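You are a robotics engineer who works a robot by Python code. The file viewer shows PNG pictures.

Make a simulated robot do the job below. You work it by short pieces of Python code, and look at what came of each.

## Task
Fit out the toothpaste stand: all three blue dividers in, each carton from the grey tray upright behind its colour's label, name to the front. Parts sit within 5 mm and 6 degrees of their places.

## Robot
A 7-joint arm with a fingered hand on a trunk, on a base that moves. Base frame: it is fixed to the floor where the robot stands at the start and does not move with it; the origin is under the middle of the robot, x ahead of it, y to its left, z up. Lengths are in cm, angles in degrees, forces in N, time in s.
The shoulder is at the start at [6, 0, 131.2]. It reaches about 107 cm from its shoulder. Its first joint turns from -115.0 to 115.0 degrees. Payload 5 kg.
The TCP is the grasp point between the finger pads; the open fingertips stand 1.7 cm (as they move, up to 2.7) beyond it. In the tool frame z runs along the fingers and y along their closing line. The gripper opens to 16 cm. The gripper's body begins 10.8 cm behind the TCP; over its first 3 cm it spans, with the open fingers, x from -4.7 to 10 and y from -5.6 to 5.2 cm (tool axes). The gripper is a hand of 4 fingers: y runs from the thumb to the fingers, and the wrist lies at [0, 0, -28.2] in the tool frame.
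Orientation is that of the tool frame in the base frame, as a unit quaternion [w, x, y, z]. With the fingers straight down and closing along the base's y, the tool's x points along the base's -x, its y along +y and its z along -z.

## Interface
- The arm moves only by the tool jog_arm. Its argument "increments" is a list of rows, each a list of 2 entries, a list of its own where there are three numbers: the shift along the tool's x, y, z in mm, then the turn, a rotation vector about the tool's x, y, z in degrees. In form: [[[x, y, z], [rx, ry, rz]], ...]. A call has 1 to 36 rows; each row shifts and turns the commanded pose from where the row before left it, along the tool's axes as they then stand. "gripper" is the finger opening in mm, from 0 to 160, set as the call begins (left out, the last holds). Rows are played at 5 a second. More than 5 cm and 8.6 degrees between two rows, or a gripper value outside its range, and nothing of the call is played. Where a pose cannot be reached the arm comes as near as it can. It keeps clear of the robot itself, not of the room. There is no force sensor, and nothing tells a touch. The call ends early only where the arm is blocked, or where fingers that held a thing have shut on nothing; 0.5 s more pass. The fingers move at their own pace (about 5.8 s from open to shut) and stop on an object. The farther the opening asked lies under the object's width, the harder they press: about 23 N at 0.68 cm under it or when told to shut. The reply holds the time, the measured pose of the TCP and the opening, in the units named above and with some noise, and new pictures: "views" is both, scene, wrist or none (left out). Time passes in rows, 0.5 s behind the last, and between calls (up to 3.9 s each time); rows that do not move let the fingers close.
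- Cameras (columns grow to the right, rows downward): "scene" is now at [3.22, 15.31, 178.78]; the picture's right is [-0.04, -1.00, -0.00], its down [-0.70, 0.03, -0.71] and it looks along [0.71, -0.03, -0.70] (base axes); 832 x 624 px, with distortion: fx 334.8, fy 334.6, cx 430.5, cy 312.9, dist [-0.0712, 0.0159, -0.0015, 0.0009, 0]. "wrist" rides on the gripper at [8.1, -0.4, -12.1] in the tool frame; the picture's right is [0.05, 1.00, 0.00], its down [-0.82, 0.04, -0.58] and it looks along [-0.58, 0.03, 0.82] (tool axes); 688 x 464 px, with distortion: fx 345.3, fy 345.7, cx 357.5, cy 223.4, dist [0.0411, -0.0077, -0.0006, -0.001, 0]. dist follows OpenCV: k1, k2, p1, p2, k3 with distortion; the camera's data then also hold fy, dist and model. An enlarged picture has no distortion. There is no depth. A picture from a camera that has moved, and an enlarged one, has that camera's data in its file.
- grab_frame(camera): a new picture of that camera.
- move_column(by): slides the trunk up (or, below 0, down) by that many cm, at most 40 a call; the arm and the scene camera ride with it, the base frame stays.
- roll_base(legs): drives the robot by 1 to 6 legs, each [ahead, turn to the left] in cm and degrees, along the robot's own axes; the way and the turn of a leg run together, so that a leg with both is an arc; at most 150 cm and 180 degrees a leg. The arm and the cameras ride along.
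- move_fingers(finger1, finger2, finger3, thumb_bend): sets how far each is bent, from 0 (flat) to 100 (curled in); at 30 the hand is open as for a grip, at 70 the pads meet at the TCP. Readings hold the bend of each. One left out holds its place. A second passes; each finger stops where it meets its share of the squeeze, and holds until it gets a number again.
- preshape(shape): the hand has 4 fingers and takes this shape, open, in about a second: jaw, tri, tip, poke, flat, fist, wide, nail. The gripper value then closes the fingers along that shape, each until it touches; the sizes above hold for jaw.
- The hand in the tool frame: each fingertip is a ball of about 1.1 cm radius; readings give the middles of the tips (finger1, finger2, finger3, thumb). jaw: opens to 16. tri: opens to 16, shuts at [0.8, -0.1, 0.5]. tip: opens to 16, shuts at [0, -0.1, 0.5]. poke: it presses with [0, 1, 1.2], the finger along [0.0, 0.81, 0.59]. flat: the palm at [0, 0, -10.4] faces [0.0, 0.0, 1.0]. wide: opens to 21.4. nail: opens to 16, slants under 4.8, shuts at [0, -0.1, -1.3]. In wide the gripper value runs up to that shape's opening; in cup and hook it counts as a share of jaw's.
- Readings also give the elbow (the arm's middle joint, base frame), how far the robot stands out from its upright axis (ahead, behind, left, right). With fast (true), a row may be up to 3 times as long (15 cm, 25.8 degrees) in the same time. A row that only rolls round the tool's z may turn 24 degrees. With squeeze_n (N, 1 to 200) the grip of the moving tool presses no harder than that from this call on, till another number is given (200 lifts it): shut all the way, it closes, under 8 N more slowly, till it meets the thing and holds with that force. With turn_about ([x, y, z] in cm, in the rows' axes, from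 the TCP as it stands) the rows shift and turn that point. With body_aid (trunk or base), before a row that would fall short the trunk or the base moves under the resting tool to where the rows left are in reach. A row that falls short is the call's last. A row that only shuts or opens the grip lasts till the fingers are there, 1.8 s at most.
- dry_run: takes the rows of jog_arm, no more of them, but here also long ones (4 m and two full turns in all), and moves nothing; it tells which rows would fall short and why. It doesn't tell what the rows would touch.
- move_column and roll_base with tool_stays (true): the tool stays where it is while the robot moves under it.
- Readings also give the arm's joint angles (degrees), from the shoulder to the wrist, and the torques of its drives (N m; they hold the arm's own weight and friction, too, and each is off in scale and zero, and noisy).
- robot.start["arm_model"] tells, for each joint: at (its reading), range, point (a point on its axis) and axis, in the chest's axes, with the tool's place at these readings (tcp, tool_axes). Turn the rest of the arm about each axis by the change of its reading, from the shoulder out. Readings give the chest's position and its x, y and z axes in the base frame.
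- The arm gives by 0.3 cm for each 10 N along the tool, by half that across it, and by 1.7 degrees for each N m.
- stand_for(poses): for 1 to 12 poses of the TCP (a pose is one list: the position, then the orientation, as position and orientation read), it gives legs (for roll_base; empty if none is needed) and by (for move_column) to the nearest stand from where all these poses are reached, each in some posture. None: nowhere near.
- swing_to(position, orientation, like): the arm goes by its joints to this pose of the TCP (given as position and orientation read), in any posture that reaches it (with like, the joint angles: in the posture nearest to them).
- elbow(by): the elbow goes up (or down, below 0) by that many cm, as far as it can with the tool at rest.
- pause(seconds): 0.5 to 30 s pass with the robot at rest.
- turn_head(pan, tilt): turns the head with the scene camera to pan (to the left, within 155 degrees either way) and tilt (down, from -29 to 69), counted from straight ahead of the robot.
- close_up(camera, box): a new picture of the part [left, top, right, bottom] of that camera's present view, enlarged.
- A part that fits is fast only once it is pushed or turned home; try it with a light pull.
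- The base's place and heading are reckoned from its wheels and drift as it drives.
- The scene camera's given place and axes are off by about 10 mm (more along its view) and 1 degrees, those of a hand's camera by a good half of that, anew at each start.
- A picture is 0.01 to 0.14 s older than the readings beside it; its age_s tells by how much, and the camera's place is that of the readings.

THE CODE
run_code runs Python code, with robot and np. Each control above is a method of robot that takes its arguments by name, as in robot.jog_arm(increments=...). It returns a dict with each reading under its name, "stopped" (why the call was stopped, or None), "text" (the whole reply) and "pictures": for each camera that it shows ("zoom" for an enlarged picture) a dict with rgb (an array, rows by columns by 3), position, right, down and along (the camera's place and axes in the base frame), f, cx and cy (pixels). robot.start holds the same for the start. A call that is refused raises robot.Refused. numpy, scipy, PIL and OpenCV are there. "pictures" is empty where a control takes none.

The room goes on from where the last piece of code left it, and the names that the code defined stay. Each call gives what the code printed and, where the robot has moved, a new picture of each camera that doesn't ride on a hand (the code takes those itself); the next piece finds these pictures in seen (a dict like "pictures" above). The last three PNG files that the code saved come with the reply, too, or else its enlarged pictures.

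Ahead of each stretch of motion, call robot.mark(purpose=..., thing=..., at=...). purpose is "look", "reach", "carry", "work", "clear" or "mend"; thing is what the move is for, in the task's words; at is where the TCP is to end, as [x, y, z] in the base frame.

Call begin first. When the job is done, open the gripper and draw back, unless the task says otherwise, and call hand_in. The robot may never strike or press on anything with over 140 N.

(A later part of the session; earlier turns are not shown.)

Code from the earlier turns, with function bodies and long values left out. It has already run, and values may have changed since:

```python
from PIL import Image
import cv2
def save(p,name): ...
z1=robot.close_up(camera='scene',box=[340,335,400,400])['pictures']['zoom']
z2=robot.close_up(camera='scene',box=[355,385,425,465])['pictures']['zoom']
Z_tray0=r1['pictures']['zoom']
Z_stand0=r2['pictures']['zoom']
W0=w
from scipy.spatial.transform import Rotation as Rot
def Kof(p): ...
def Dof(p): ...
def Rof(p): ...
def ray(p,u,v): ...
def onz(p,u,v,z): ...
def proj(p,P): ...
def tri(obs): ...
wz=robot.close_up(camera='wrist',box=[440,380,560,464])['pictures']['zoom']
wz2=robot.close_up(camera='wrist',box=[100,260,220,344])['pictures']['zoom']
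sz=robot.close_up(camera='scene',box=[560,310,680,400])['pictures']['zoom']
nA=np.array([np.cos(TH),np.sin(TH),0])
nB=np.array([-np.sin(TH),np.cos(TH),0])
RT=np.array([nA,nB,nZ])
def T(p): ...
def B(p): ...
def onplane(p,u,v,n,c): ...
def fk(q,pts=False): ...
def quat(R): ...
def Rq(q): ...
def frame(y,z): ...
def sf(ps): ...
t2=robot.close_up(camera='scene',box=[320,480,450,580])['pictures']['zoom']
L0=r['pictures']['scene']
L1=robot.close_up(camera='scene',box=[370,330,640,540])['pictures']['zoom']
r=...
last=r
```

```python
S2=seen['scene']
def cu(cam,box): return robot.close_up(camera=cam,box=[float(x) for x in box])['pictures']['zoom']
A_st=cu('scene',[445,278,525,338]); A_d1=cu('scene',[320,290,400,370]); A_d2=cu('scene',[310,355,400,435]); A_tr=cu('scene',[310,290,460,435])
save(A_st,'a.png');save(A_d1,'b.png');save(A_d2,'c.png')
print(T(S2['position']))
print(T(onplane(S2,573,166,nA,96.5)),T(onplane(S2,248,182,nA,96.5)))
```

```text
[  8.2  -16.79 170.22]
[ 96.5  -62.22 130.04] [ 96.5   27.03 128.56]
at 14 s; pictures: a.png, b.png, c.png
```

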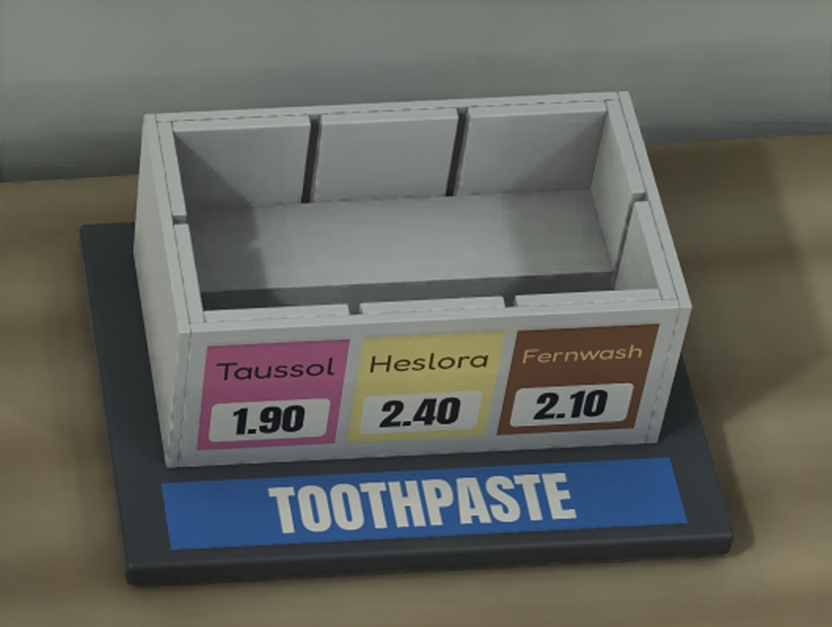

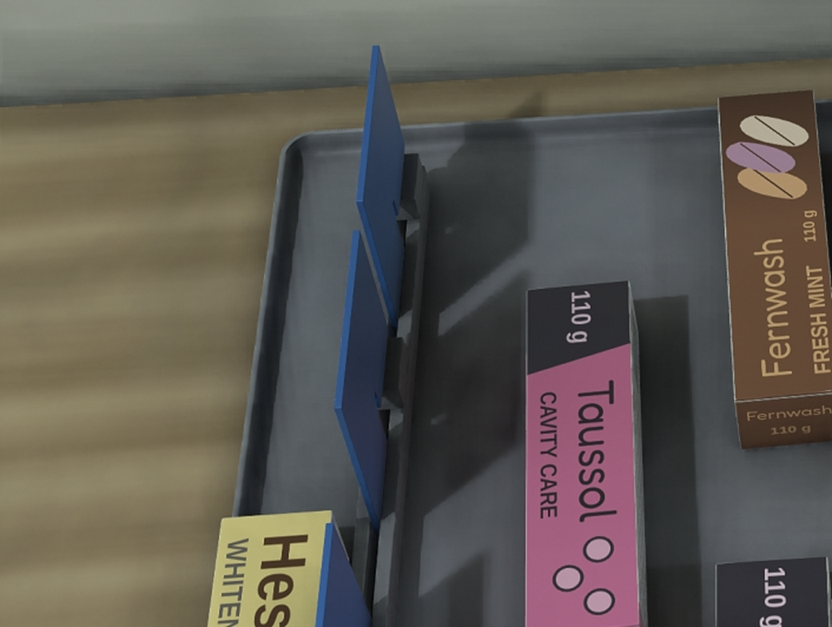

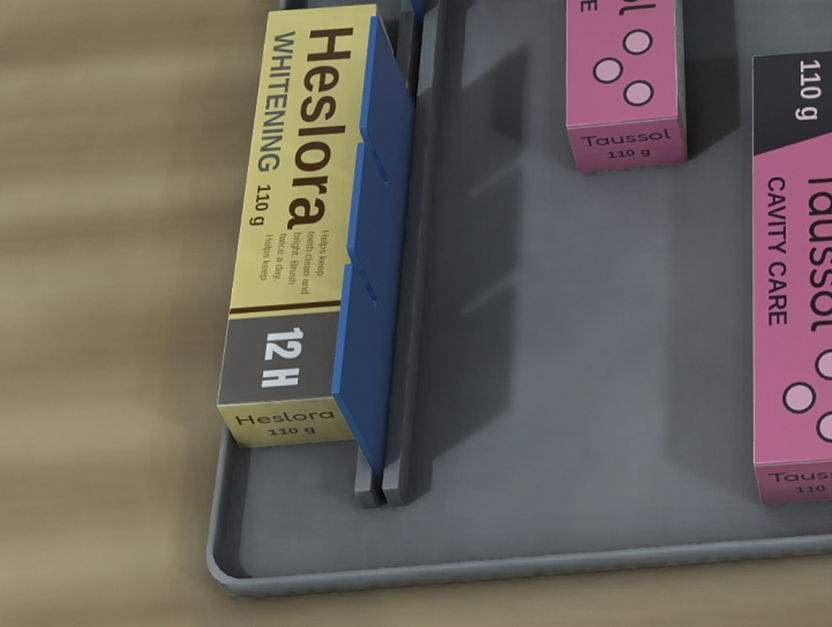

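```python
def tt(obs):
    X,e=tri(obs); return T(X),e
print('long near top',tt([(z2,466,424),(A_d2,335,393)]))
print('long far top',tt([(z2,320,87),(A_d2,374,17)]))
print('s1 near top',tt([(z1,433,461),(A_d1,339,407)]))
print('s1 far top',tt([(z1,350,259),(A_d1,356,232)]))
print('s2 near top',tt([(z1,333,226),(A_d1,361,203)]))
print('s2 far top',tt([(z1,257,50),(A_d1,376,46)]))
for n,a,b in [('FL',(276,364),(178,335)),('FR',(591,249),(692,306)),('BR',(478,119),(628,91)),('BL',(175,225),(144,114)),('bFL',(271,463),(166,467)),('bFR',(575,346),(657,442)),('baseFR',(649,394),(733,535)),('baseFRb',(648,407),(731,552))]:
    print(n,tt([(Z_stand0,*a),(A_st,*b)]))
print('H1 near left top',tt([(z2,324,494),(A_d2,218,405)]),'bot',tt([(z2,336,530),(A_d2,238,447)]))
print('T1 near left top',tt([(z2,511,132),(A_d2,566,126)]),'bot',tt([(z2,519,170),(A_d2,576,172)]))
print('rack near',tt([(z2,513,519),(A_d2,408,502)]),tt([(z2,512,502),(A_d2,399,486)]))
print('slot bottoms',T(onplane(A_d2,376,303,nB,3.1)),T(onplane(A_d2,388,183,nB,3.1)))
print('short slot top',T(onplane(A_d1,378,395,nB,3.1)),T(onplane(A_d1,394,203,nB,3.1)))
W1=robot.grab_frame(camera='wrist')['pictures']['wrist'];save(W1,'a.png');save(A_tr,'b.png')
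h1=cu('scene',[595,310,745,425]);save(h1,'c.png')
```

```text
long near top (array([49.57,  3.24, 89.35]), [0.05, 0.05])
long far top (array([64.66,  3.3 , 89.89]), [0.07, 0.07])
s1 near top (array([69.28,  3.24, 90.81]), [0.15, 0.15])
s1 far top (array([77.55,  3.2 , 91.58]), [0.07, 0.07])
s2 near top (array([79.46,  3.24, 91.19]), [0.07, 0.07])
s2 far top (array([87.87,  3.27, 91.74]), [0.1, 0.1])
FL (array([ 80.01, -31.72,  90.91]), [0.03, 0.03])
FR (array([ 79.68, -47.73,  91.35]), [0.1, 0.1])
BR (array([ 89.34, -47.81,  91.42]), [0.08, 0.08])
BL (array([ 89.64, -31.81,  91.07]), [0.1, 0.1])
bFL (array([ 79.93, -31.75,  84.57]), [0.08, 0.08])
bFR (array([ 79.54, -47.7 ,  85.1 ]), [0.05, 0.05])
baseFR (array([ 75.91, -49.42,  84.56]), [0.1, 0.1])
baseFRb (array([ 75.93, -49.54,  83.63]), [0.12, 0.12])
H1 near left top (array([51.56,  8.5 , 84.88]), [0.15, 0.15]) bot (array([51.41,  8.43, 81.85]), [0.13, 0.13])
T1 near left top (array([62.03, -3.51, 85.51]), [0.17, 0.17]) bot (array([61.73, -3.57, 82.73]), [0.1, 0.1])
rack near (array([49.13,  2.16, 81.16]), [0.19, 0.19]) (array([48.96,  2.14, 82.98]), [0.15, 0.15])
slot bottoms [55.14  3.1  85.4 ] [60.09  3.1  85.57]
short slot top [74.3   3.1  85.22] [84.05  3.1  86.1 ]
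at 14 s; pictures: a.png, b.png, c.png
```

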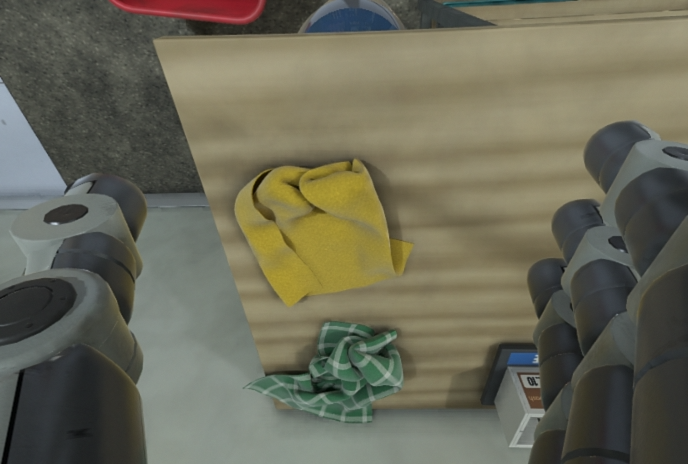

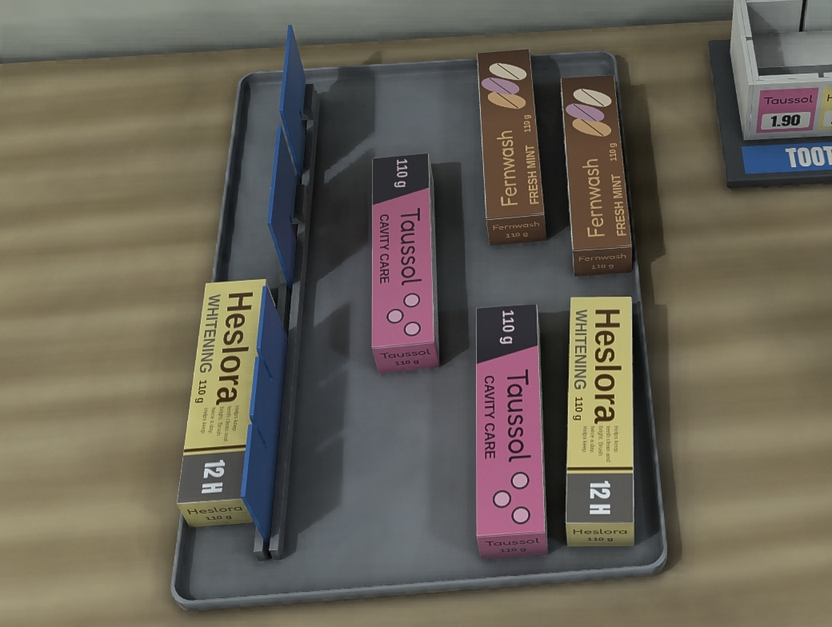

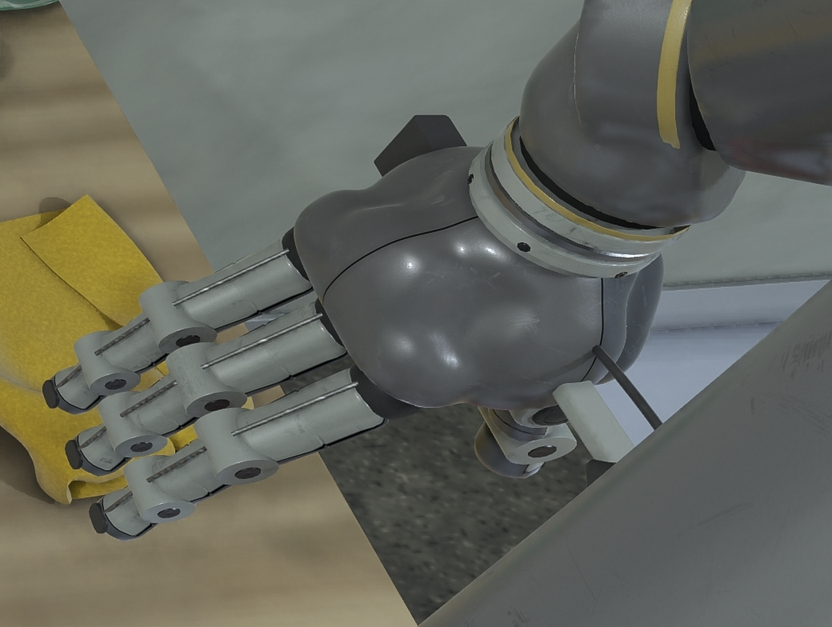

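```python
from scipy.spatial.transform import Slerp
# all planning in table axes (a away, b left, z up)
def meas(r): return T(r['position']),RT@Rq(r['orientation'])
cmd={'p':meas(last)[0],'R':meas(last)[1]}
eA,eB,eZ=np.eye(3)
def rot(ax,deg): return Rot.from_rotvec(np.array(ax,float)*np.radians(deg)).as_matrix()
RD=frame(eB,-eZ)
def dense(wps,blend):
    P=[np.array(w[0],float) for w in wps];Rs=[w[1] for w in wps]
    L=[max(np.linalg.norm(P[i+1]-P[i]),np.degrees(Rot.from_matrix(Rs[i].T@Rs[i+1]).magnitude())*.5,1e-6) for i in range(len(P)-1)]
    S=np.r_[0,np.cumsum(L)];sl=Slerp(S,Rot.from_matrix(Rs))
    def at(s): s=min(max(s,0),S[-1]);return np.array([np.interp(s,S,[p[k] for p in P]) for k in range(3)]),sl(s)
    def mix(a,b,t): return a[0]*(1-t)+b[0]*t, a[1]*Rot.from_rotvec((a[1].inv()*b[1]).as_rotvec()*t)
    out=[]
    for s in np.linspace(0,S[-1],max(int(S[-1]/.1),20)):
        x=None
        for i in range(1,len(P)-1):
            bl=blend[i-1] if hasattr(blend,'__len__') else blend
            r=min(bl,L[i-1]*(.5 if i>1 else .95),L[i]*(.5 if i<len(P)-2 else .95))
            if abs(s-S[i])<r:
                t=(s-S[i]+r)/(2*r);a,b,c=at(S[i]-r),at(S[i]),at(S[i]+r);x=mix(mix(a,b,t),mix(b,c,t),t)
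        out.append(x or at(s))
    return out
def plan(wps,step=3.5,blend=4,acc=.8,deg=7.5,end=None):
    D=dense([(cmd['p'],cmd['R'])]+list(wps),blend)
    P=np.array([d[0] for d in D]);R=Rot.concatenate([d[1] for d in D])
    ds=np.maximum(np.linalg.norm(np.diff(P,axis=0),axis=1),np.degrees((R[:-1].inv()*R[1:]).magnitude())*step/deg)+1e-9
    S=np.r_[0,np.cumsum(ds)];n=1
    while True:
        k=np.arange(1,n+1);v=np.minimum(step,np.minimum(acc*k,(end or acc)*k[::-1]))
        if v.sum()>=S[-1]:break
        n+=1
    s=np.minimum(np.cumsum(v)*S[-1]/v.sum(),S[-1]);sl=Slerp(S,R)
    return [(np.array([np.interp(x,S,P[:,k]) for k in range(3)]),sl(x).as_matrix()) for x in s]
def rows_of(ps):
    p,R=cmd['p'],cmd['R'];rows=[]
    for p2,R2 in ps:
        rows.append([[float(x) for x in R.T@(p2-p)*10],[float(x) for x in np.degrees(Rot.from_matrix(R.T@R2).as_rotvec())]]);p,R=p2,R2
    return rows
def show(r):
    p,R=meas(r)
    print('t',r['time'],'stop',r['stopped'],'p',p,'dp',p-cmd['p'],'dR',np.degrees(Rot.from_matrix(R@cmd['R'].T).as_rotvec()),'gap',r['finger_gap'])
    print('  bend',r['bend'],'tips',r['fingertips']);print('  q',r['joint angles'],'tau',r['joint torques'],'elbow',T(r['elbow']),'chest z',r['chest position'][2])
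def dry(wps,**k):
    ps=plan(wps,**k);n=len(ps)
    if n>36: ps=ps[::-1][::int(np.ceil(n/36))][::-1]
    print(n,'rows;',robot.dry_run(increments=rows_of(ps))['text'])
def go(wps,gripper=None,squeeze=None,wait=0,quiet=False,**k):
    global last
    ps=plan(wps,**k) if wps else []
    ps=ps+[ps[-1] if ps else (cmd['p'],cmd['R'])]*wait
    while ps:
        part,ps=ps[:36],ps[36:];kw={}
        if gripper is not None: kw['gripper']=float(gripper)
        if squeeze is not None: kw['squeeze_n']=squeeze
        last=robot.jog_arm(increments=rows_of(part),**kw)
        cmd['p'],cmd['R']=part[-1]
        if last['stopped']:
            print(last['text']);show(last);cmd['p'],cmd['R']=meas(last);raise RuntimeError('stopped')
    if not quiet: show(last)
    return last
def mark(pu,th,p): robot.mark(purpose=pu,thing=th,at=[round(float(x),2) for x in B(p)])
for z in (89,90): print([T(onz(A_d2,u,v,z)) for u,v in [(335,393),(374,17)]],[T(onz(A_d1,u,v,z)) for u,v in [(339,407),(356,232),(361,203),(376,46)]])
print([T(onz(A_st,u,v,90)) for u,v in [(178,335),(692,306),(628,91),(144,114)]])
print(cmd)
dry([([57.5,3.2,97],RD)])
dry([([57.5,3.2,97],RD),([57.5,3.2,88.5],RD),([57.5,3.2,100],RD),([85.6,-40.4,100],frame(eA,-eZ)),([85.6,-40.4,89],frame(eA,-eZ))])
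dry([([57.5,3.2,97],RD),([57.5,3.2,88.5],RD),([57.5,3.2,100],RD),([85.6,-40.4,100],frame(-eA,-eZ)),([85.6,-40.4,89],frame(-eA,-eZ))])
```

```text
[array([49.81,  3.33, 89.  ]), array([65.37,  3.52, 89.  ])] [array([70.87,  3.68, 89.  ]), array([79.92,  3.85, 89.  ]), array([81.52,  3.79, 89.  ]), array([90.81,  3.97, 89.  ])]
[array([49.3 ,  3.08, 90.  ]), array([64.67,  3.27, 90.  ])] [array([70.1 ,  3.43, 90.  ]), array([79.04,  3.6 , 90.  ]), array([80.62,  3.54, 90.  ]), array([89.79,  3.71, 90.  ])]
[array([ 80.87, -31.89,  90.  ]), array([ 81.04, -48.31,  90.  ]), array([ 90.92, -48.41,  90.  ]), array([ 90.88, -32.05,  90.  ])]
{'p': array([ 40.76, -68.49, 101.34]), 'R': array([[-1.  ,  0.06, -0.  ],
       [ 0.06,  1.  , -0.  ],
       [ 0.  , -0.  , -1.  ]])}
25 rows; every row is in reach
fingertips at the last pose, as now bent (base frame): [[44.9, 33.6, 96.5], [47.6, 34.8, 96.5], [50.3, 36.0, 96.5], [55.1, 18.2, 96.6]]
46 rows; every row is in reach
fingertips at the last pose, as now bent (base frame): [[101.8, 4.8, 88.4], [103.0, 2.0, 88.4], [104.3, -0.7, 88.4], [86.4, -5.4, 88.6]]
46 rows; would fall short: row 20, 21, 22, 23 (row 20: joint 7 at its end (1 is at the shoulder); short by 1.9 cm and 3.0 degrees; another posture of the arm reaches the last pose; with body_aid the robot looks for a place from which the rows are in reach)
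fingertips at the last pose, as now bent (base frame): [[87.8, -8.1, 88.4], [86.6, -5.3, 88.4], [85.4, -2.6, 88.4], [103.2, 2.1, 88.6]]
at 14 s; pictures: scene
```

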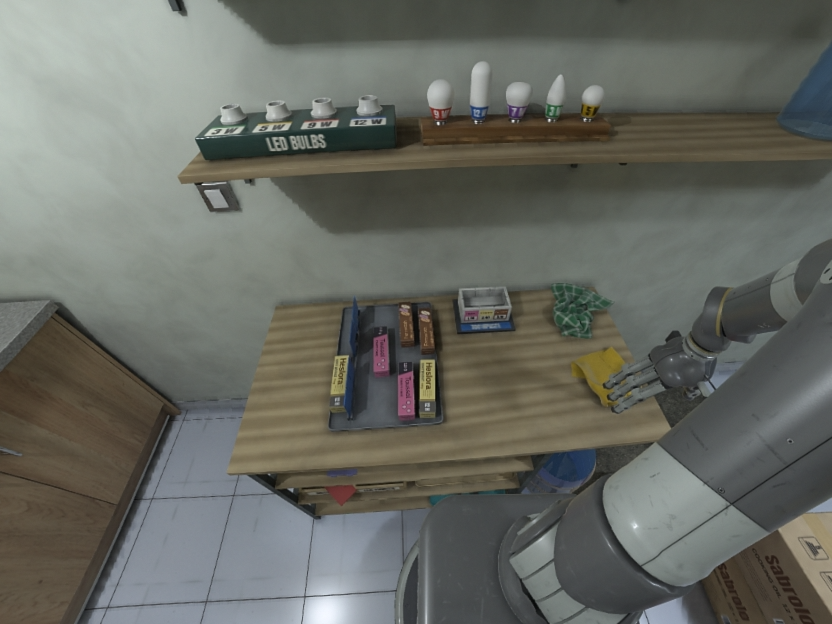

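```python
PIC={}
def wpic(name,boxes=()):
    r=robot.grab_frame(camera='wrist');p=r['pictures']['wrist'];p['cam']='w';p['pose']=name;p['tcp']=meas(last);p['tips']=np.array(last['fingertips']);PIC[name]=p;save(p,'a.png')
    for i,b in enumerate(boxes): wzoom(name,i,b)
    return p
def wzoom(name,i,b):
    z=cu('wrist',b);z['cam']='w';z['pose']=name;PIC[f'{name}_{i}']=z;save(z,'bcdefgh'[i]+'.png');return z
mark('reach','long blue divider',[58.5,3.2,88.8])
go([([54,-11,98],RD)],gripper=65,step=4)
wpic('w2');
```

```text
t 17.7 stop None p [ 54.27 -11.04  97.93] dp [ 0.27 -0.04 -0.07] dR [ 0.06 -0.25 -0.29] gap 6.43
  bend [54.0, 54.0, 54.0, 54.0] tips [[3.0, 4.27, 0.59], [0.03, 4.29, 0.58], [-3.09, 4.24, 0.53], [0.05, -4.57, 0.42]]
  q [-10.4, 31.0, 23.4, 114.2, -30.7, 44.8, -59.3] tau [1.14, -22.22, 1.19, -10.62, -0.13, -0.09, -0.24] elbow [ 32.5  -28.49 154.49] chest z 123.25
at 18 s; pictures: scene, a.png
```

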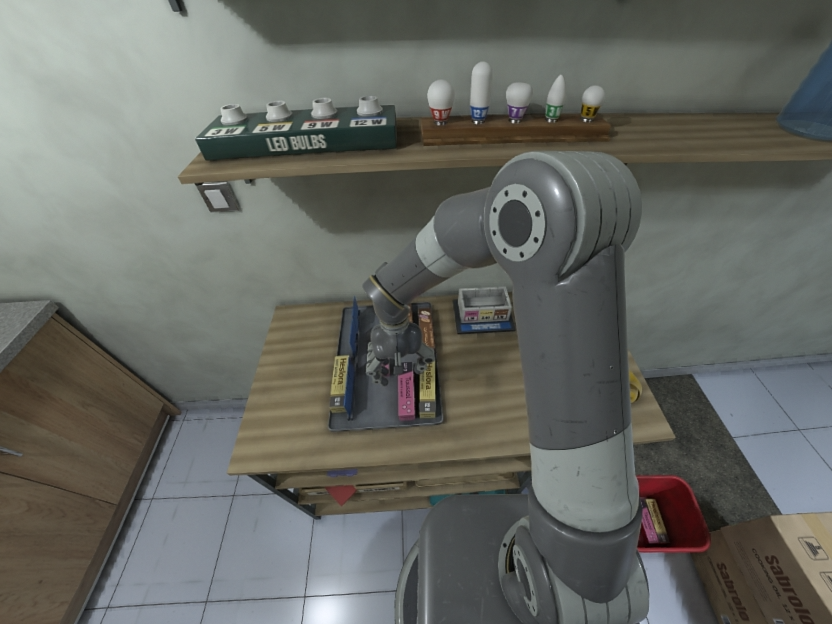

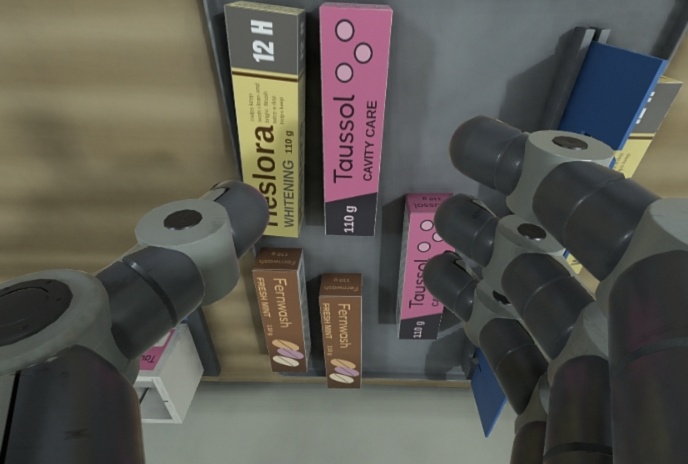

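```python
za=wzoom('w2',0,[200,0,420,150]);zb=wzoom('w2',1,[230,180,560,400]);zc=wzoom('w2',2,[470,10,688,160])
save(za,'a.png');save(zb,'b.png');save(zc,'c.png')
import os
os.remove('d.png')
```

```text
at 18 s; pictures: a.png, b.png, c.png
```

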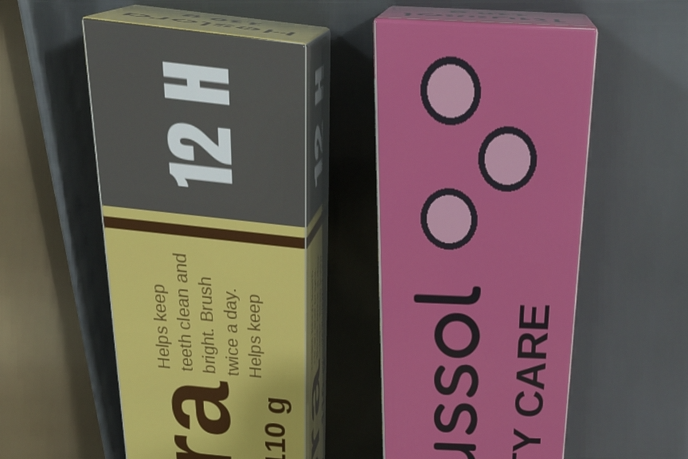

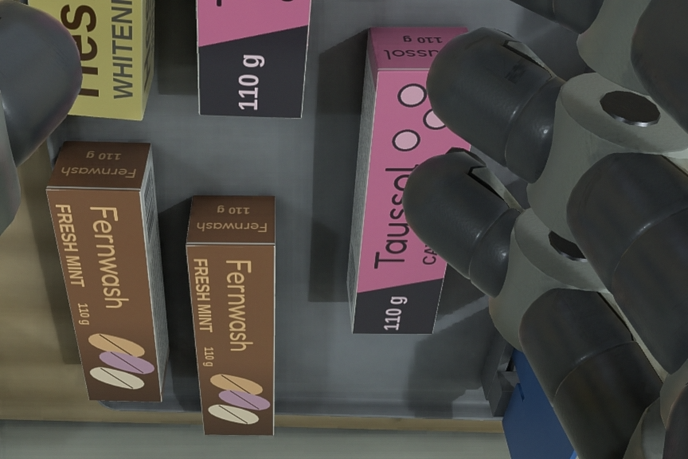

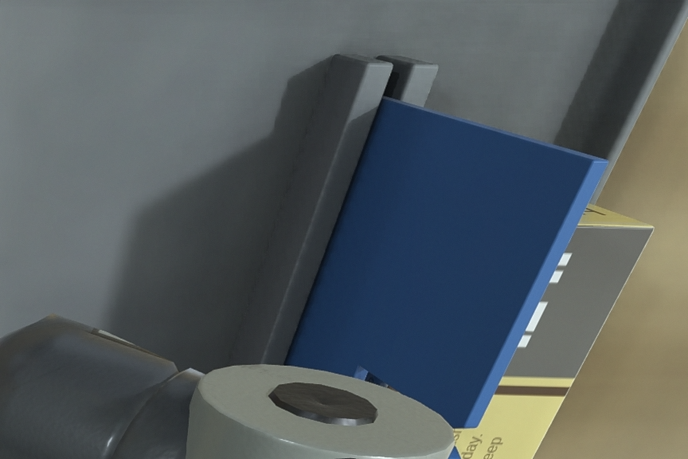

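```python
def wzoom(name,i,b,fn=None):
    z=cu('wrist',b);z['cam']='w';z['pose']=name;PIC[f'{name}_{i}']=z;save(z,fn or 'bca'[i%3]+'.png');return z
def szoom(name,b,fn='c.png'):
    z=cu('scene',b);z['cam']='s';z['pose']='s';z['tcp']=meas(last);z['tips']=np.array(last['fingertips']);PIC[name]=z;save(z,fn);return z
wzoom('w2',3,[100,310,290,440],'a.png');wzoom('w2',4,[400,340,550,445],'b.png');szoom('s2',[345,310,455,395]);
print(T(PIC['s2']['position']),PIC['s2']['along'].tolist(),S2['along'].tolist())
print([ (T(PIC[k]['position']),PIC[k]['along'].tolist()) for k in PIC if k.startswith('w2')])
```

```text
[  8.19 -16.76 170.26] [0.627, 0.2349, -0.7428] [0.6268, 0.2349, -0.7429]
[(array([ 46.03, -11.38, 109.99]), [0.5145, 0.2632, -0.8162]), (array([ 46.03, -11.38, 109.99]), [0.5145, 0.2632, -0.8162]), (array([ 46.03, -11.38, 109.99]), [0.5145, 0.2632, -0.8162]), (array([ 46.03, -11.38, 109.99]), [0.5145, 0.2632, -0.8162]), (array([ 46.03, -11.38, 109.99]), [0.5145, 0.2632, -0.8162]), (array([ 46.03, -11.38, 109.99]), [0.5145, 0.2632, -0.8162])]
at 18 s; pictures: a.png, b.png, c.png
```

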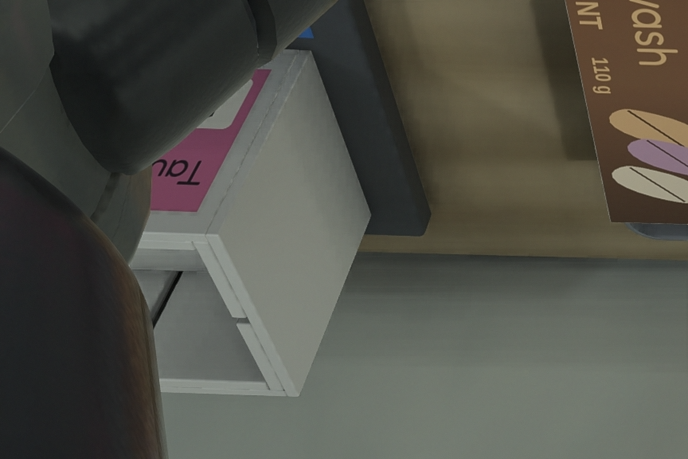

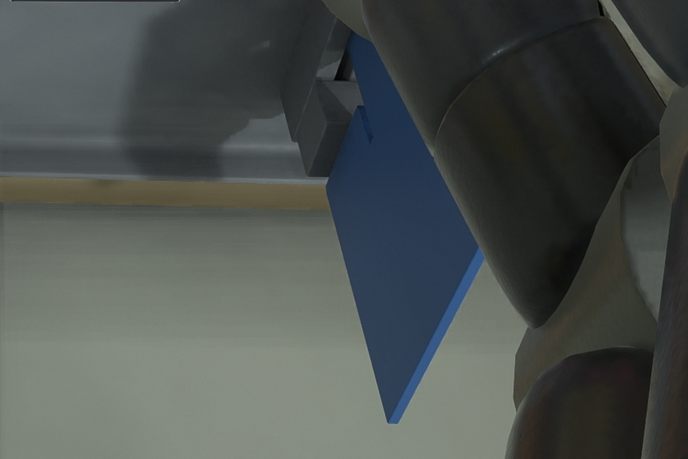

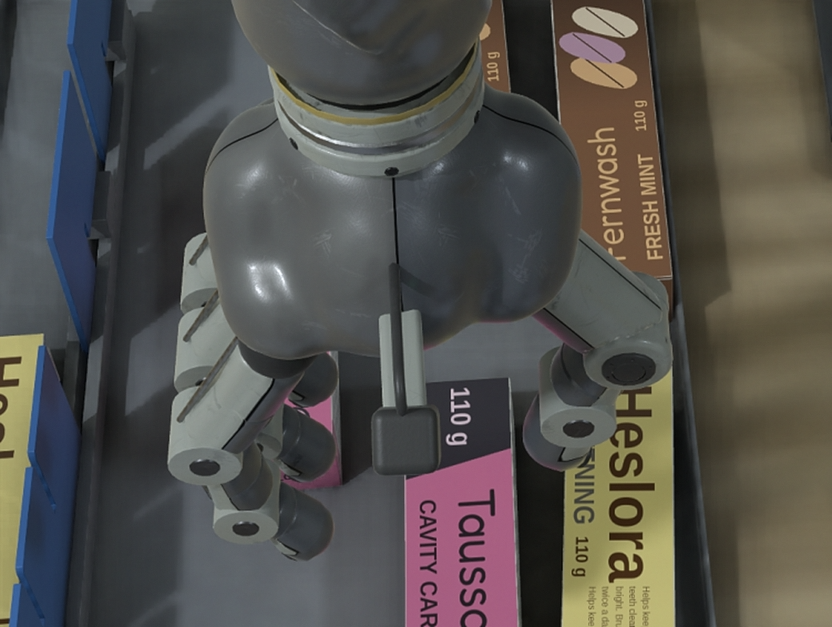

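```python
from scipy.optimize import least_squares
for k,p,cam,pose in [('A_tr',A_tr,'s','s'),('A_st',A_st,'s','s'),('A_d1',A_d1,'s','s'),('A_d2',A_d2,'s','s'),('W1',W1,'w','w1'),('Zs',Z_stand0,'s','old_s'),('Zt',Z_tray0,'s','old_s'),('z1',z1,'s','old_s'),('z2',z2,'s','old_s'),('wz',wz,'w','old_w'),('wz2',wz2,'w','old_w'),('sz',sz,'s','old_s')]:
    p['cam']=cam;p['pose']=pose;PIC[k]=p
PAR={};PRI={}
def par(n,v,sig=None):
    PAR[n]=np.array(v,float)
    if sig is not None: PRI[n]=(np.array(v,float),np.array(sig,float)*np.ones(len(v)))
par('cam_s',[0]*6,[1,1,1.5,1,1,1]);par('cam_w',[0]*6,[.5,.5,.7,.6,.6,.6]);par('old',[0,0,0],[1,1,1.5])
par('stand',[85.8,-40.2,0,90,16.4,9.8,6.6]);par('cdim',[17.1,4.3,3.2,86])
for n,a,b in [('T1',70,-5),('T2',56,-13),('H1',59,6.5),('H2',56.5,-19),('F1',81,-13),('F2',77.5,-20)]: par(n,[a,b,0])
par('dl',[57.2,3.2,0,89.6,15.3]);par('ds',[74,84.3,3.3,90.5,8.7])
def standpt(u,v,w=0):  # u away, v left, from the middle of the rim
    s=PAR['stand'];return np.array([s[0],s[1],s[3]])+rot(eZ,s[2])@np.array([u,v,w])
def X(n):
    if isinstance(n,str): return PAR[n]
    if callable(n): return n()
    if n[0]=='st':
        s=PAR['stand'];return standpt(n[1]*s[5]/2,n[2]*s[4]/2,-n[3]*s[6])
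    if n[0]=='dl':
        s=PAR['dl'];return np.array([s[0],s[1],s[3]])+rot(eZ,s[2])@np.array([n[1]*s[4]/2,0,0])
    if n[0]=='ds':
        s=PAR['ds'];return np.array([s[n[1]]+n[2]*s[4]/2,s[2]+np.radians(PAR['dl'][2])*(s[n[1]]+n[2]*s[4]/2-79),s[3]])
    c=PAR[n[0]];d=PAR['cdim'];return np.array([c[0],c[1],d[3]])+rot(eZ,c[2])@np.array([n[1]*d[0]/2,n[2]*d[1]/2,-n[3]*d[2]])
def camT(p):
    o=T(p['position']);R=Rof(p)@RT.T
    U,_,V=np.linalg.svd(R);R=U@V
    c=PAR['cam_'+p['cam']]+PAR.get('n_'+p['pose'],0)
    o=o+R.T@c[:3];R=Rot.from_rotvec(np.radians(c[3:])).as_matrix().T@R
    if p['pose'].startswith('old'):
        d=PAR['old'];Q=rot(eZ,d[2]);c0=np.array([4,-32,0]);o=Q@(o-c0)+c0+np.array([d[0],d[1],0]);R=R@Q.T
    return o,R
def nrm(p,u,v): return cv2.undistortPointsIter(np.array([[[u,v]]],float),Kof(p),Dof(p),None,None,(3,50,1e-10))[0,0]
def cray(k,u,v):
    p=PIC[k];o,R=camT(p);d=R.T@np.r_[nrm(p,u,v),1];return o,d/np.linalg.norm(d)
def cpl(k,u,v,n,c):
    o,d=cray(k,u,v);return o+d*(c-o@n)/(d@n)
def cz(k,u,v,z): return cpl(k,u,v,eZ,z)
def cproj(k,P):
    p=PIC[k];o,R=camT(p);c=(np.atleast_2d(np.array(P,float))-o)@R.T
    return cv2.projectPoints(c,np.zeros(3),np.zeros(3),Kof(p),Dof(p))[0][:,0]
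def ctri(obs):
    A=np.zeros((3,3));b=np.zeros(3);rs=[]
    for k,u,v in obs:
        o,d=cray(k,u,v);M=np.eye(3)-np.outer(d,d);A+=M;b+=M@o;rs.append((o,M))
    x=np.linalg.solve(A,b); return x,[round(float(np.linalg.norm(M@(x-o))),2) for o,M in rs]
OBS=[]
def ob(k,*items,sig=1.5):
    for n,u,v in items: OBS.append((k,n,nrm(PIC[k],u,v),sig,(u,v)))
    ps=PIC[k]['pose']
    if ps!='s' and 'n_'+ps not in PAR: par('n_'+ps,[0]*6,[.04]*3+[.08]*3)
def solve(free=None,thr=3):
    ks=free or list(PAR);ix=np.cumsum([0]+[len(PAR[k]) for k in ks])
    def f(x):
        for i,k in enumerate(ks): PAR[k]=x[ix[i]:ix[i+1]].copy()
        C={k:camT(PIC[k]) for k in {o[0] for o in OBS}};r=[];XC={}
        for k,n,m,sg,_ in OBS:
            if n not in XC: XC[n]=X(n)
            c=C[k][1]@(XC[n]-C[k][0]);r.append((c[:2]/c[2]-m)*PIC[k]['f']/sg)
        r+=[(PAR[k]-v)/s for k,(v,s) in PRI.items()]
        return np.concatenate(r)
    s=least_squares(f,np.concatenate([PAR[k] for k in ks]),loss='soft_l1',f_scale=2,max_nfev=25);r=f(s.x)
    sd=np.sqrt(np.diag(np.linalg.pinv(s.jac.T@s.jac)))
    for i,k in enumerate(ks):
        if not k.startswith('n_'): print(k,PAR[k],'+-',sd[ix[i]:ix[i+1]])
    e=r[:2*len(OBS)].reshape(-1,2);print('rms',np.sqrt((e**2).mean()))
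    for o,x in zip(OBS,e):
        if np.linalg.norm(x)>thr: print(' off',o[0],o[1],o[4],x*o[3])
def cart(n,fl=None,fr=None,nr=None,nl=None,bnl=None,bnr=None):
    return [((n,)+s,*uv) for s,uv in zip([(1,1,0),(1,-1,0),(-1,-1,0),(-1,1,0),(-1,1,1),(-1,-1,1)],[fl,fr,nr,nl,bnl,bnr]) if uv]
ob('A_tr',*cart('T1',(372,157),(428,154),(434,343),(372,347),(379,373)),*cart('T2',(476,307),(537,305),(546,531),(477,535),(480,558),(547,555)),*cart('H2',(570,297),(632,296),(635,522),(566,523),(567,545),(633,544)),*cart('F1',(477,52),(529,49),(544,215),(486,219),(489,245),(546,240)),*cart('F2',(561,78),(614,75),(632,246),(573,250),(574,275),(632,271)),*cart('H1',(205,282),(266,279),None,(177,504)))
ob('Zt',*cart('T1',(295,191),(335,174),(414,313),(369,333)),*cart('T2',(433,275),(476,257),(567,418),(520,439)),*cart('H1',(213,329),(260,310),(334,482),(281,504)),*cart('H2',(497,243),(539,227),(625,386),(578,406)),*cart('F1',(334,88),(372,73),(447,193),(407,210)),*cart('F2',(407,88),(445,73),(521,194),(482,210)))
ob('w2_0',*cart('H2',None,None,(83,17),(306,43),(330,28),(135,5)),*cart('T2',None,None,(374,21),(596,29),(586,13),(391,6)))
ob('w2_1',*cart('T2',(301,118),(200,114)),*cart('H2',(143,119)),*cart('F2',(161,401),(89,399),(47,186),(141,189),(151,143),(63,141)),*cart('F1',(273,435),(204,434),(186,242),(275,243),(274,196),(192,196)),*cart('T1',(433,334),(352,333),(377,69),None,None,(369,28)))
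ob('w2_2',*cart('H1',None,None,None,(654,228)),(('dl',-1),600,160))
ob('A_d2',(('dl',-1),335,393),(('dl',1),374,17),*cart('H1',(268,11),(376,4),None,(218,405),(238,447)))
ob('z2',(('dl',-1),466,424),(('dl',1),320,87),sig=2.5)
ob('A_d1',(('ds',0,-1),339,407),(('ds',0,1),356,232),(('ds',1,-1),361,203),(('ds',1,1),376,46))
ob('z1',(('ds',0,-1),433,461),(('ds',0,1),350,259),(('ds',1,-1),333,226),(('ds',1,1),257,50),sig=2.5)
ob('w2_4',(('ds',1,1),393,423))
ob('A_st',(('st',-1,1,0),178,335),(('st',-1,-1,0),692,306),(('st',1,-1,0),628,91),(('st',1,1,0),144,114),(('st',-1,1,1),166,467),(('st',-1,-1,1),657,442),sig=2)
ob('Zs',(('st',-1,1,0),276,364),(('st',-1,-1,0),591,249),(('st',1,-1,0),478,119),(('st',1,1,0),175,225),(('st',-1,1,1),271,463),(('st',-1,-1,1),575,346),(('st',1,1,1),173,325),sig=2)
ob('w2_3',(('st',-1,1,0),218,235),(('st',1,1,0),299,396),(('st',1,1,1),371,216),(('st',-1,1,1),310,51))
ob('W1',(('st',-1,-1,1),508,366.5),(('st',1,-1,1),494.5,403),(('st',1,-1,0),508.5,447),(('st',-1,-1,0),527,412),sig=1)
ob('wz',(('st',-1,-1,1),248,218),sig=2.5)
par('tFR',[37,-86,82.5]);ob('W1',('tFR',153.5,40),sig=1);ob('wz2',('tFR',219,244),sig=4);ob('sz',('tFR',571,402),sig=5)
solve()
```

```text
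cam_s [-0.26 -0.9  -0.87 -0.75 -0.37  0.42] +- [0.5  0.53 0.67 0.16 0.21 0.15]
cam_w [ 0.04 -0.23  0.42 -0.01 -1.12  0.02] +- [0.45 0.47 0.66 0.12 0.19 0.16]
old [ 0.14 -0.27  0.27] +- [0.22 0.26 0.1 ]
stand [ 85.95 -39.41  -0.46  89.07  16.53   9.91   6.7 ] +- [0.58 0.52 0.24 0.62 0.06 0.06 0.05]
cdim [17.29  4.37  3.38 84.69] +- [0.08 0.02 0.05 0.62]
T1 [70.92 -4.02  2.46] +- [0.58 0.48 0.27]
T2 [ 56.37 -11.73  -0.01] +- [0.55 0.46 0.24]
H1 [60.02  7.92  0.76] +- [0.56 0.47 0.25]
H2 [ 56.67 -18.01  -3.66] +- [0.55 0.46 0.25]
F1 [ 81.55 -12.23   2.07] +- [0.59 0.49 0.27]
F2 [ 78.19 -18.87   0.43] +- [0.59 0.49 0.27]
dl [57.11  4.64  0.45 89.2  15.56] +- [0.56 0.46 0.25 0.62 0.09]
ds [73.71 84.25  4.6  90.63  8.95] +- [0.59 0.61 0.48 0.63 0.08]
tFR [ 36.74 -85.55  81.15] +- [0.56 0.5  0.71]
rms 0.5342748595134059
at 18 s; pictures: none, as the robot has not moved
```

```python
def bright(k,fn,g=.6):
    im=(255*(PIC[k]['rgb']/255.)**g).astype(np.uint8);Image.fromarray(im).save(fn);return im
def overlay(k,fn,pts=(),segs=(),circ=(),g=.75):
    im=(255*(PIC[k]['rgb']/255.)**g).astype(np.uint8).copy()
    for P in pts:
        u=cproj(k,P)[0];cv2.circle(im,tuple(int(round(x*16)) for x in u),32,(255,0,0),-1,cv2.LINE_AA,4)
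    for P,Q in segs:
        u=cproj(k,np.linspace(P,Q,8));cv2.polylines(im,[np.round(np.clip(u,-3000,3000)*16).astype(np.int32)],False,(0,255,0),1,cv2.LINE_AA,4)
    for P,r in circ:
        o,R=camT(PIC[k]);d=P-o;L=np.linalg.norm(d);d/=L;e1=np.cross(d,[.3,.5,.8]);e1/=np.linalg.norm(e1);e2=np.cross(d,e1);rr=r*L/np.sqrt(L*L-r*r)
        for t in np.linspace(0,2*np.pi,40):
            u=cproj(k,P+rr*(e1*np.cos(t)+e2*np.sin(t)))[0];cv2.circle(im,tuple(int(round(x*16)) for x in u),14,(255,255,0),-1,cv2.LINE_AA,4)
    Image.fromarray(im).save(fn)
wzoom('w2',5,[400,105,640,305]);wzoom('w2',6,[125,165,285,285])
p2,R2=PIC['w2']['tcp'];tips=np.array([[3,4.27,.57],[0,4.27,.57],[-3,4.27,.57],[0,-4.54,.42]])
for k,fn in (('w2_5','a.png'),('w2_6','b.png'),('s2','c.png')): overlay(k,fn,circ=[(p2+R2@t,1.1) for t in tips],g=.6)
```

```text
at 18 s; pictures: a.png, b.png, c.png
```

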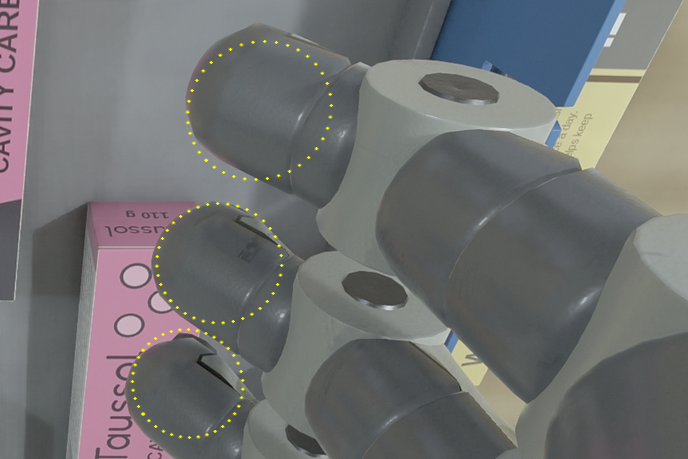

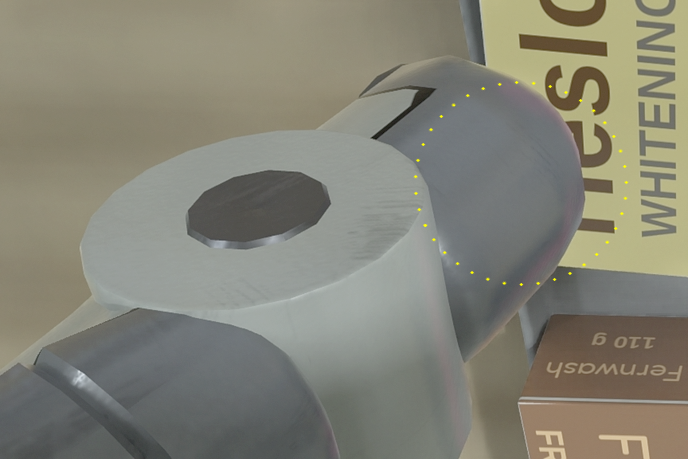

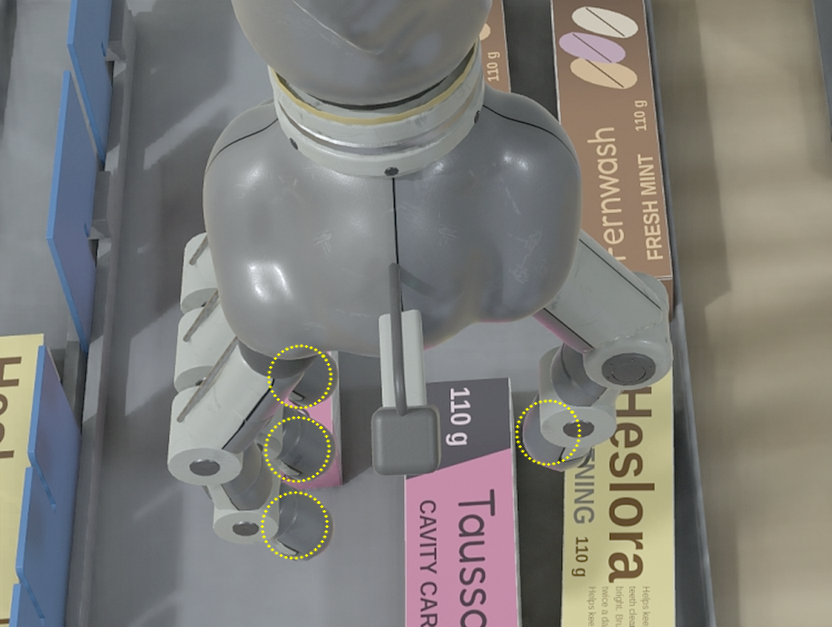

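```python
def fixed(P):
    P=np.array(P,float);return lambda:P
def toolpt(pose,t):
    # a point fixed in the hand, riding with that pose's own small error
    p,R=PIC[pose]['tcp'];P=p+R@np.array(t,float);pic=PIC[pose];o=T(pic['position']);Rc=Rof(pic)@RT.T
    def f():
        n=PAR['n_'+pose];return o+Rc.T@(n[:3]+Rot.from_rotvec(np.radians(n[3:])).apply(Rc@(P-o)))
    return f
tp=[toolpt('w2',t+np.array([0,.08*np.sign(t[1]),0])) for t in tips]
ob('w2_5',(tp[0],259,106),(tp[1],217,267),(tp[2],184,392),sig=6);ob('w2_6',(tp[3],455,183),sig=10)
ob('s2',(tp[0],300,527),(tp[1],302,450),(tp[2],305,378),(tp[3],560,434),sig=3)
solve()
for nm,k,u,v,x in [('f1 DIP','w2_5',459,86,4.2),('f2 DIP','w2_5',375,288,1.2),('f3 DIP','w2_5',311,437,-1.8),('th DIP','w2_6',258,205,1.35),('th PIP','w2',18,311,1.5),('f1 PIP','s2',205,469,4.3),('f1 DIP','s2',247,529,4.2),('th PIP','s2',631,369,1.5),('th DIP','s2',576,429,1.35)]:
    P=cpl(k,u,v,R2[:,0],R2[:,0]@p2+x);print(nm,R2.T@(P-p2))
print(R2.T@(ctri([('w2_5',459,86),('s2',247,529)])[0]-p2),R2.T@(ctri([('w2',18,311),('s2',631,369)])[0]-p2))
```

```text
cam_s [-0.54 -0.89 -0.1  -0.82 -0.43  0.38] +- [0.28 0.25 0.28 0.15 0.19 0.14]
cam_w [ 0.34 -0.27  1.24 -0.02 -1.06 -0.01] +- [0.07 0.05 0.16 0.12 0.18 0.15]
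old [ 0.   -0.07  0.26] +- [0.12 0.16 0.1 ]
stand [ 86.41 -39.03  -0.4   88.37  16.53   9.9    6.7 ] +- [0.17 0.17 0.22 0.17 0.06 0.06 0.05]
cdim [17.29  4.37  3.38 84.  ] +- [0.07 0.02 0.05 0.18]
T1 [71.35 -3.65  2.53] +- [0.16 0.1  0.26]
T2 [ 56.8  -11.38   0.04] +- [0.12 0.07 0.22]
H1 [60.44  8.29  0.82] +- [0.15 0.11 0.24]
H2 [ 57.11 -17.66  -3.6 ] +- [0.12 0.08 0.24]
F1 [ 81.99 -11.85   2.13] +- [0.19 0.12 0.26]
F2 [ 78.63 -18.49   0.49] +- [0.17 0.12 0.26]
dl [57.54  4.99  0.51 88.51 15.57] +- [0.14 0.1  0.24 0.18 0.09]
ds [74.14 84.68  4.97 89.95  8.94] +- [0.18 0.22 0.12 0.19 0.08]
tFR [ 37.22 -85.26  80.39] +- [0.17 0.23 0.35]
rms 0.5229306059753897
f1 DIP [ 4.2   5.94 -1.53]
f2 DIP [ 1.2   5.85 -1.64]
f3 DIP [-1.8   5.76 -1.7 ]
th DIP [ 1.35 -5.32 -2.  ]
th PIP [ 1.5  -7.07 -5.86]
f1 PIP [ 4.3   6.58 -5.62]
f1 DIP [ 4.2   5.79 -1.54]
th PIP [ 1.5  -7.1  -5.67]
th DIP [ 1.35 -5.2  -1.94]
[ 4.32  5.76 -1.78] [ 1.55 -7.08 -5.84]
at 18 s; pictures: none, as the robot has not moved
```

```python
Rg=rot(eZ,.5)@RD
go([([56.0,3.5,95],Rg),([56.0,5.0,92.5],Rg)],gripper=26,step=3)
wpic('w3',[[250,0,470,150],[230,150,490,330]]);
```

```text
t 20.0 stop None p [56.21  4.85 92.47] dp [ 0.21 -0.15 -0.03] dR [ 0.14  0.09 -0.43] gap 2.48
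  bend [64.0, 64.0, 64.0, 64.0] tips [[2.98, 2.3, 0.62], [0.01, 2.28, 0.6], [-3.01, 2.26, 0.6], [0.06, -2.44, 0.34]]
  q [-28.0, 47.4, 20.8, 93.1, -35.5, 50.9, -48.5] tau [-1.09, -28.28, 2.91, -10.42, -0.1, 0.03, -0.21] elbow [ 37.81 -18.93 146.99] chest z 123.25
at 20 s; pictures: scene, a.png, b.png, c.png
```

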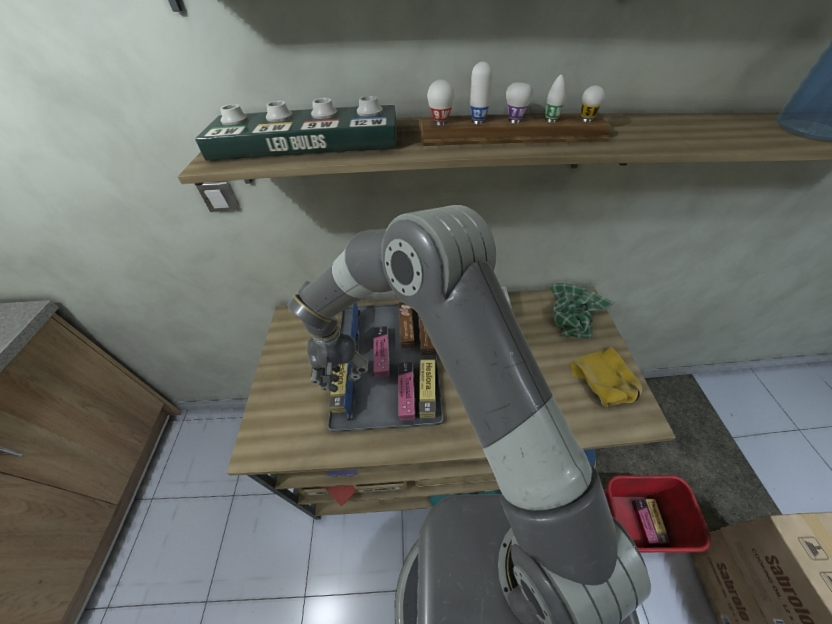

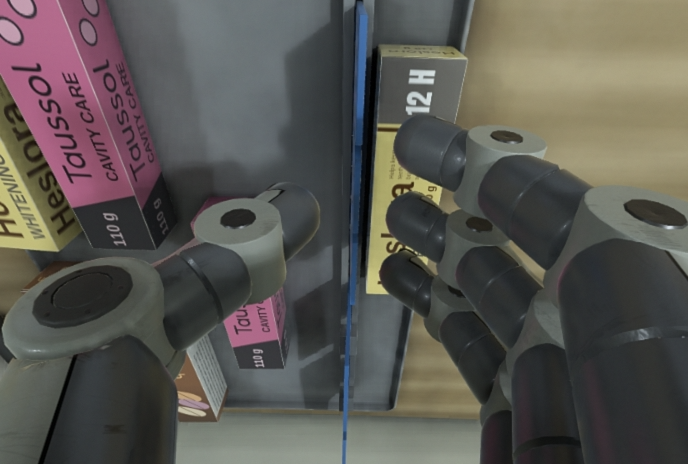

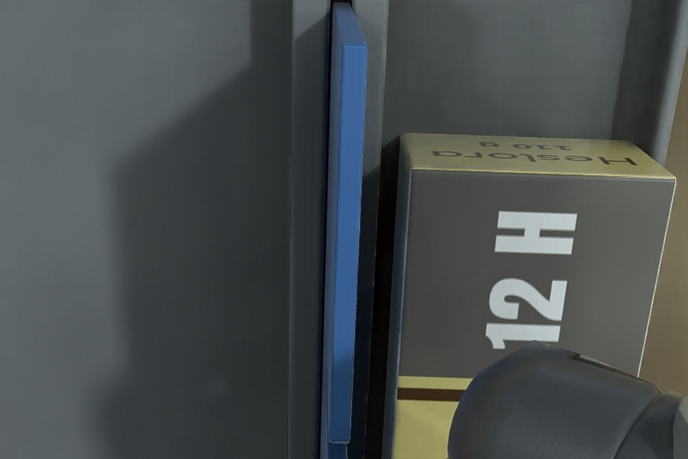

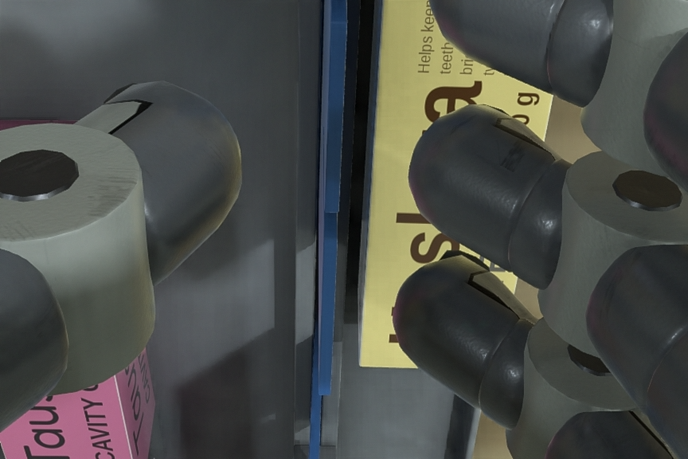

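```python
ob('w3_0',(('dl',-1),355.5,45),*cart('H1',None,None,(411,169),(677,180),(628,142),(401,134)))
ob('w3_1',(('dl',1),324.5,395),*cart('H1',None,(360,366)))
ob('w3',*cart('T2',(155,250),(91,247.5)),*cart('H2',(56,251)),*cart('T1',(282,368),(240,369)),sig=.8)
p3,R3=PIC['w3']['tcp'];tips3=np.array([[3,2.28,.6],[0,2.28,.6],[-3,2.28,.6],[0,-2.47,.38]])
tp=[toolpt('w3',t+np.array([0,.08*np.sign(t[1]),0])) for t in tips3]
ob('w3_1',(tp[1],468,170),(tp[2],445,314),(tp[3],168,165),sig=6)
solve()
print('thickness',cz('w3_0',344,45,88.5),cz('w3_0',367,45,88.5),'slot',cz('w3_0',340,443,88.5),cz('w3_1',333,211,88.5))
szoom('s3',[295,335,395,425],'c.png')
overlay('w3_1','a.png',circ=[(p3+R3@t,r) for t,r in zip(tips3,[1.1,1.1,1.1,1.27])],segs=[(X(('dl',-1)),X(('dl',1)))])
```

```text
cam_s [-0.41 -1.08 -0.04 -0.94 -0.53  0.39] +- [0.25 0.23 0.23 0.14 0.15 0.11]
cam_w [ 0.28 -0.31  1.17 -0.03 -0.84  0.03] +- [0.05 0.04 0.15 0.1  0.12 0.11]
old [-0.04 -0.08  0.22] +- [0.12 0.15 0.1 ]
stand [ 86.28 -38.92  -0.37  88.44  16.5    9.88   6.69] +- [0.14 0.13 0.18 0.15 0.05 0.06 0.04]
cdim [17.21  4.35  3.43 84.16] +- [0.05 0.02 0.05 0.15]
T1 [71.21 -3.63  2.58] +- [0.12 0.07 0.22]
T2 [ 56.7  -11.36   0.07] +- [0.1  0.06 0.18]
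H1 [60.32  8.29  0.89] +- [0.11 0.07 0.18]
H2 [ 57.01 -17.62  -3.67] +- [0.1  0.06 0.19]
F1 [ 81.81 -11.8    2.18] +- [0.14 0.09 0.23]
F2 [ 78.45 -18.43   0.54] +- [0.14 0.09 0.22]
dl [57.49  5.02  0.58 88.6  15.6 ] +- [0.1  0.06 0.17 0.14 0.07]
ds [74.   84.52  4.97 90.09  8.92] +- [0.14 0.17 0.08 0.17 0.07]
tFR [ 37.18 -85.26  80.26] +- [0.15 0.22 0.33]
rms 0.6005564014032769
thickness [49.71  4.81 88.5 ] [49.7   5.08 88.5 ] slot [54.73  5.01 88.5 ] [59.7   5.09 88.5 ]
at 20 s; pictures: c.png, a.png
```

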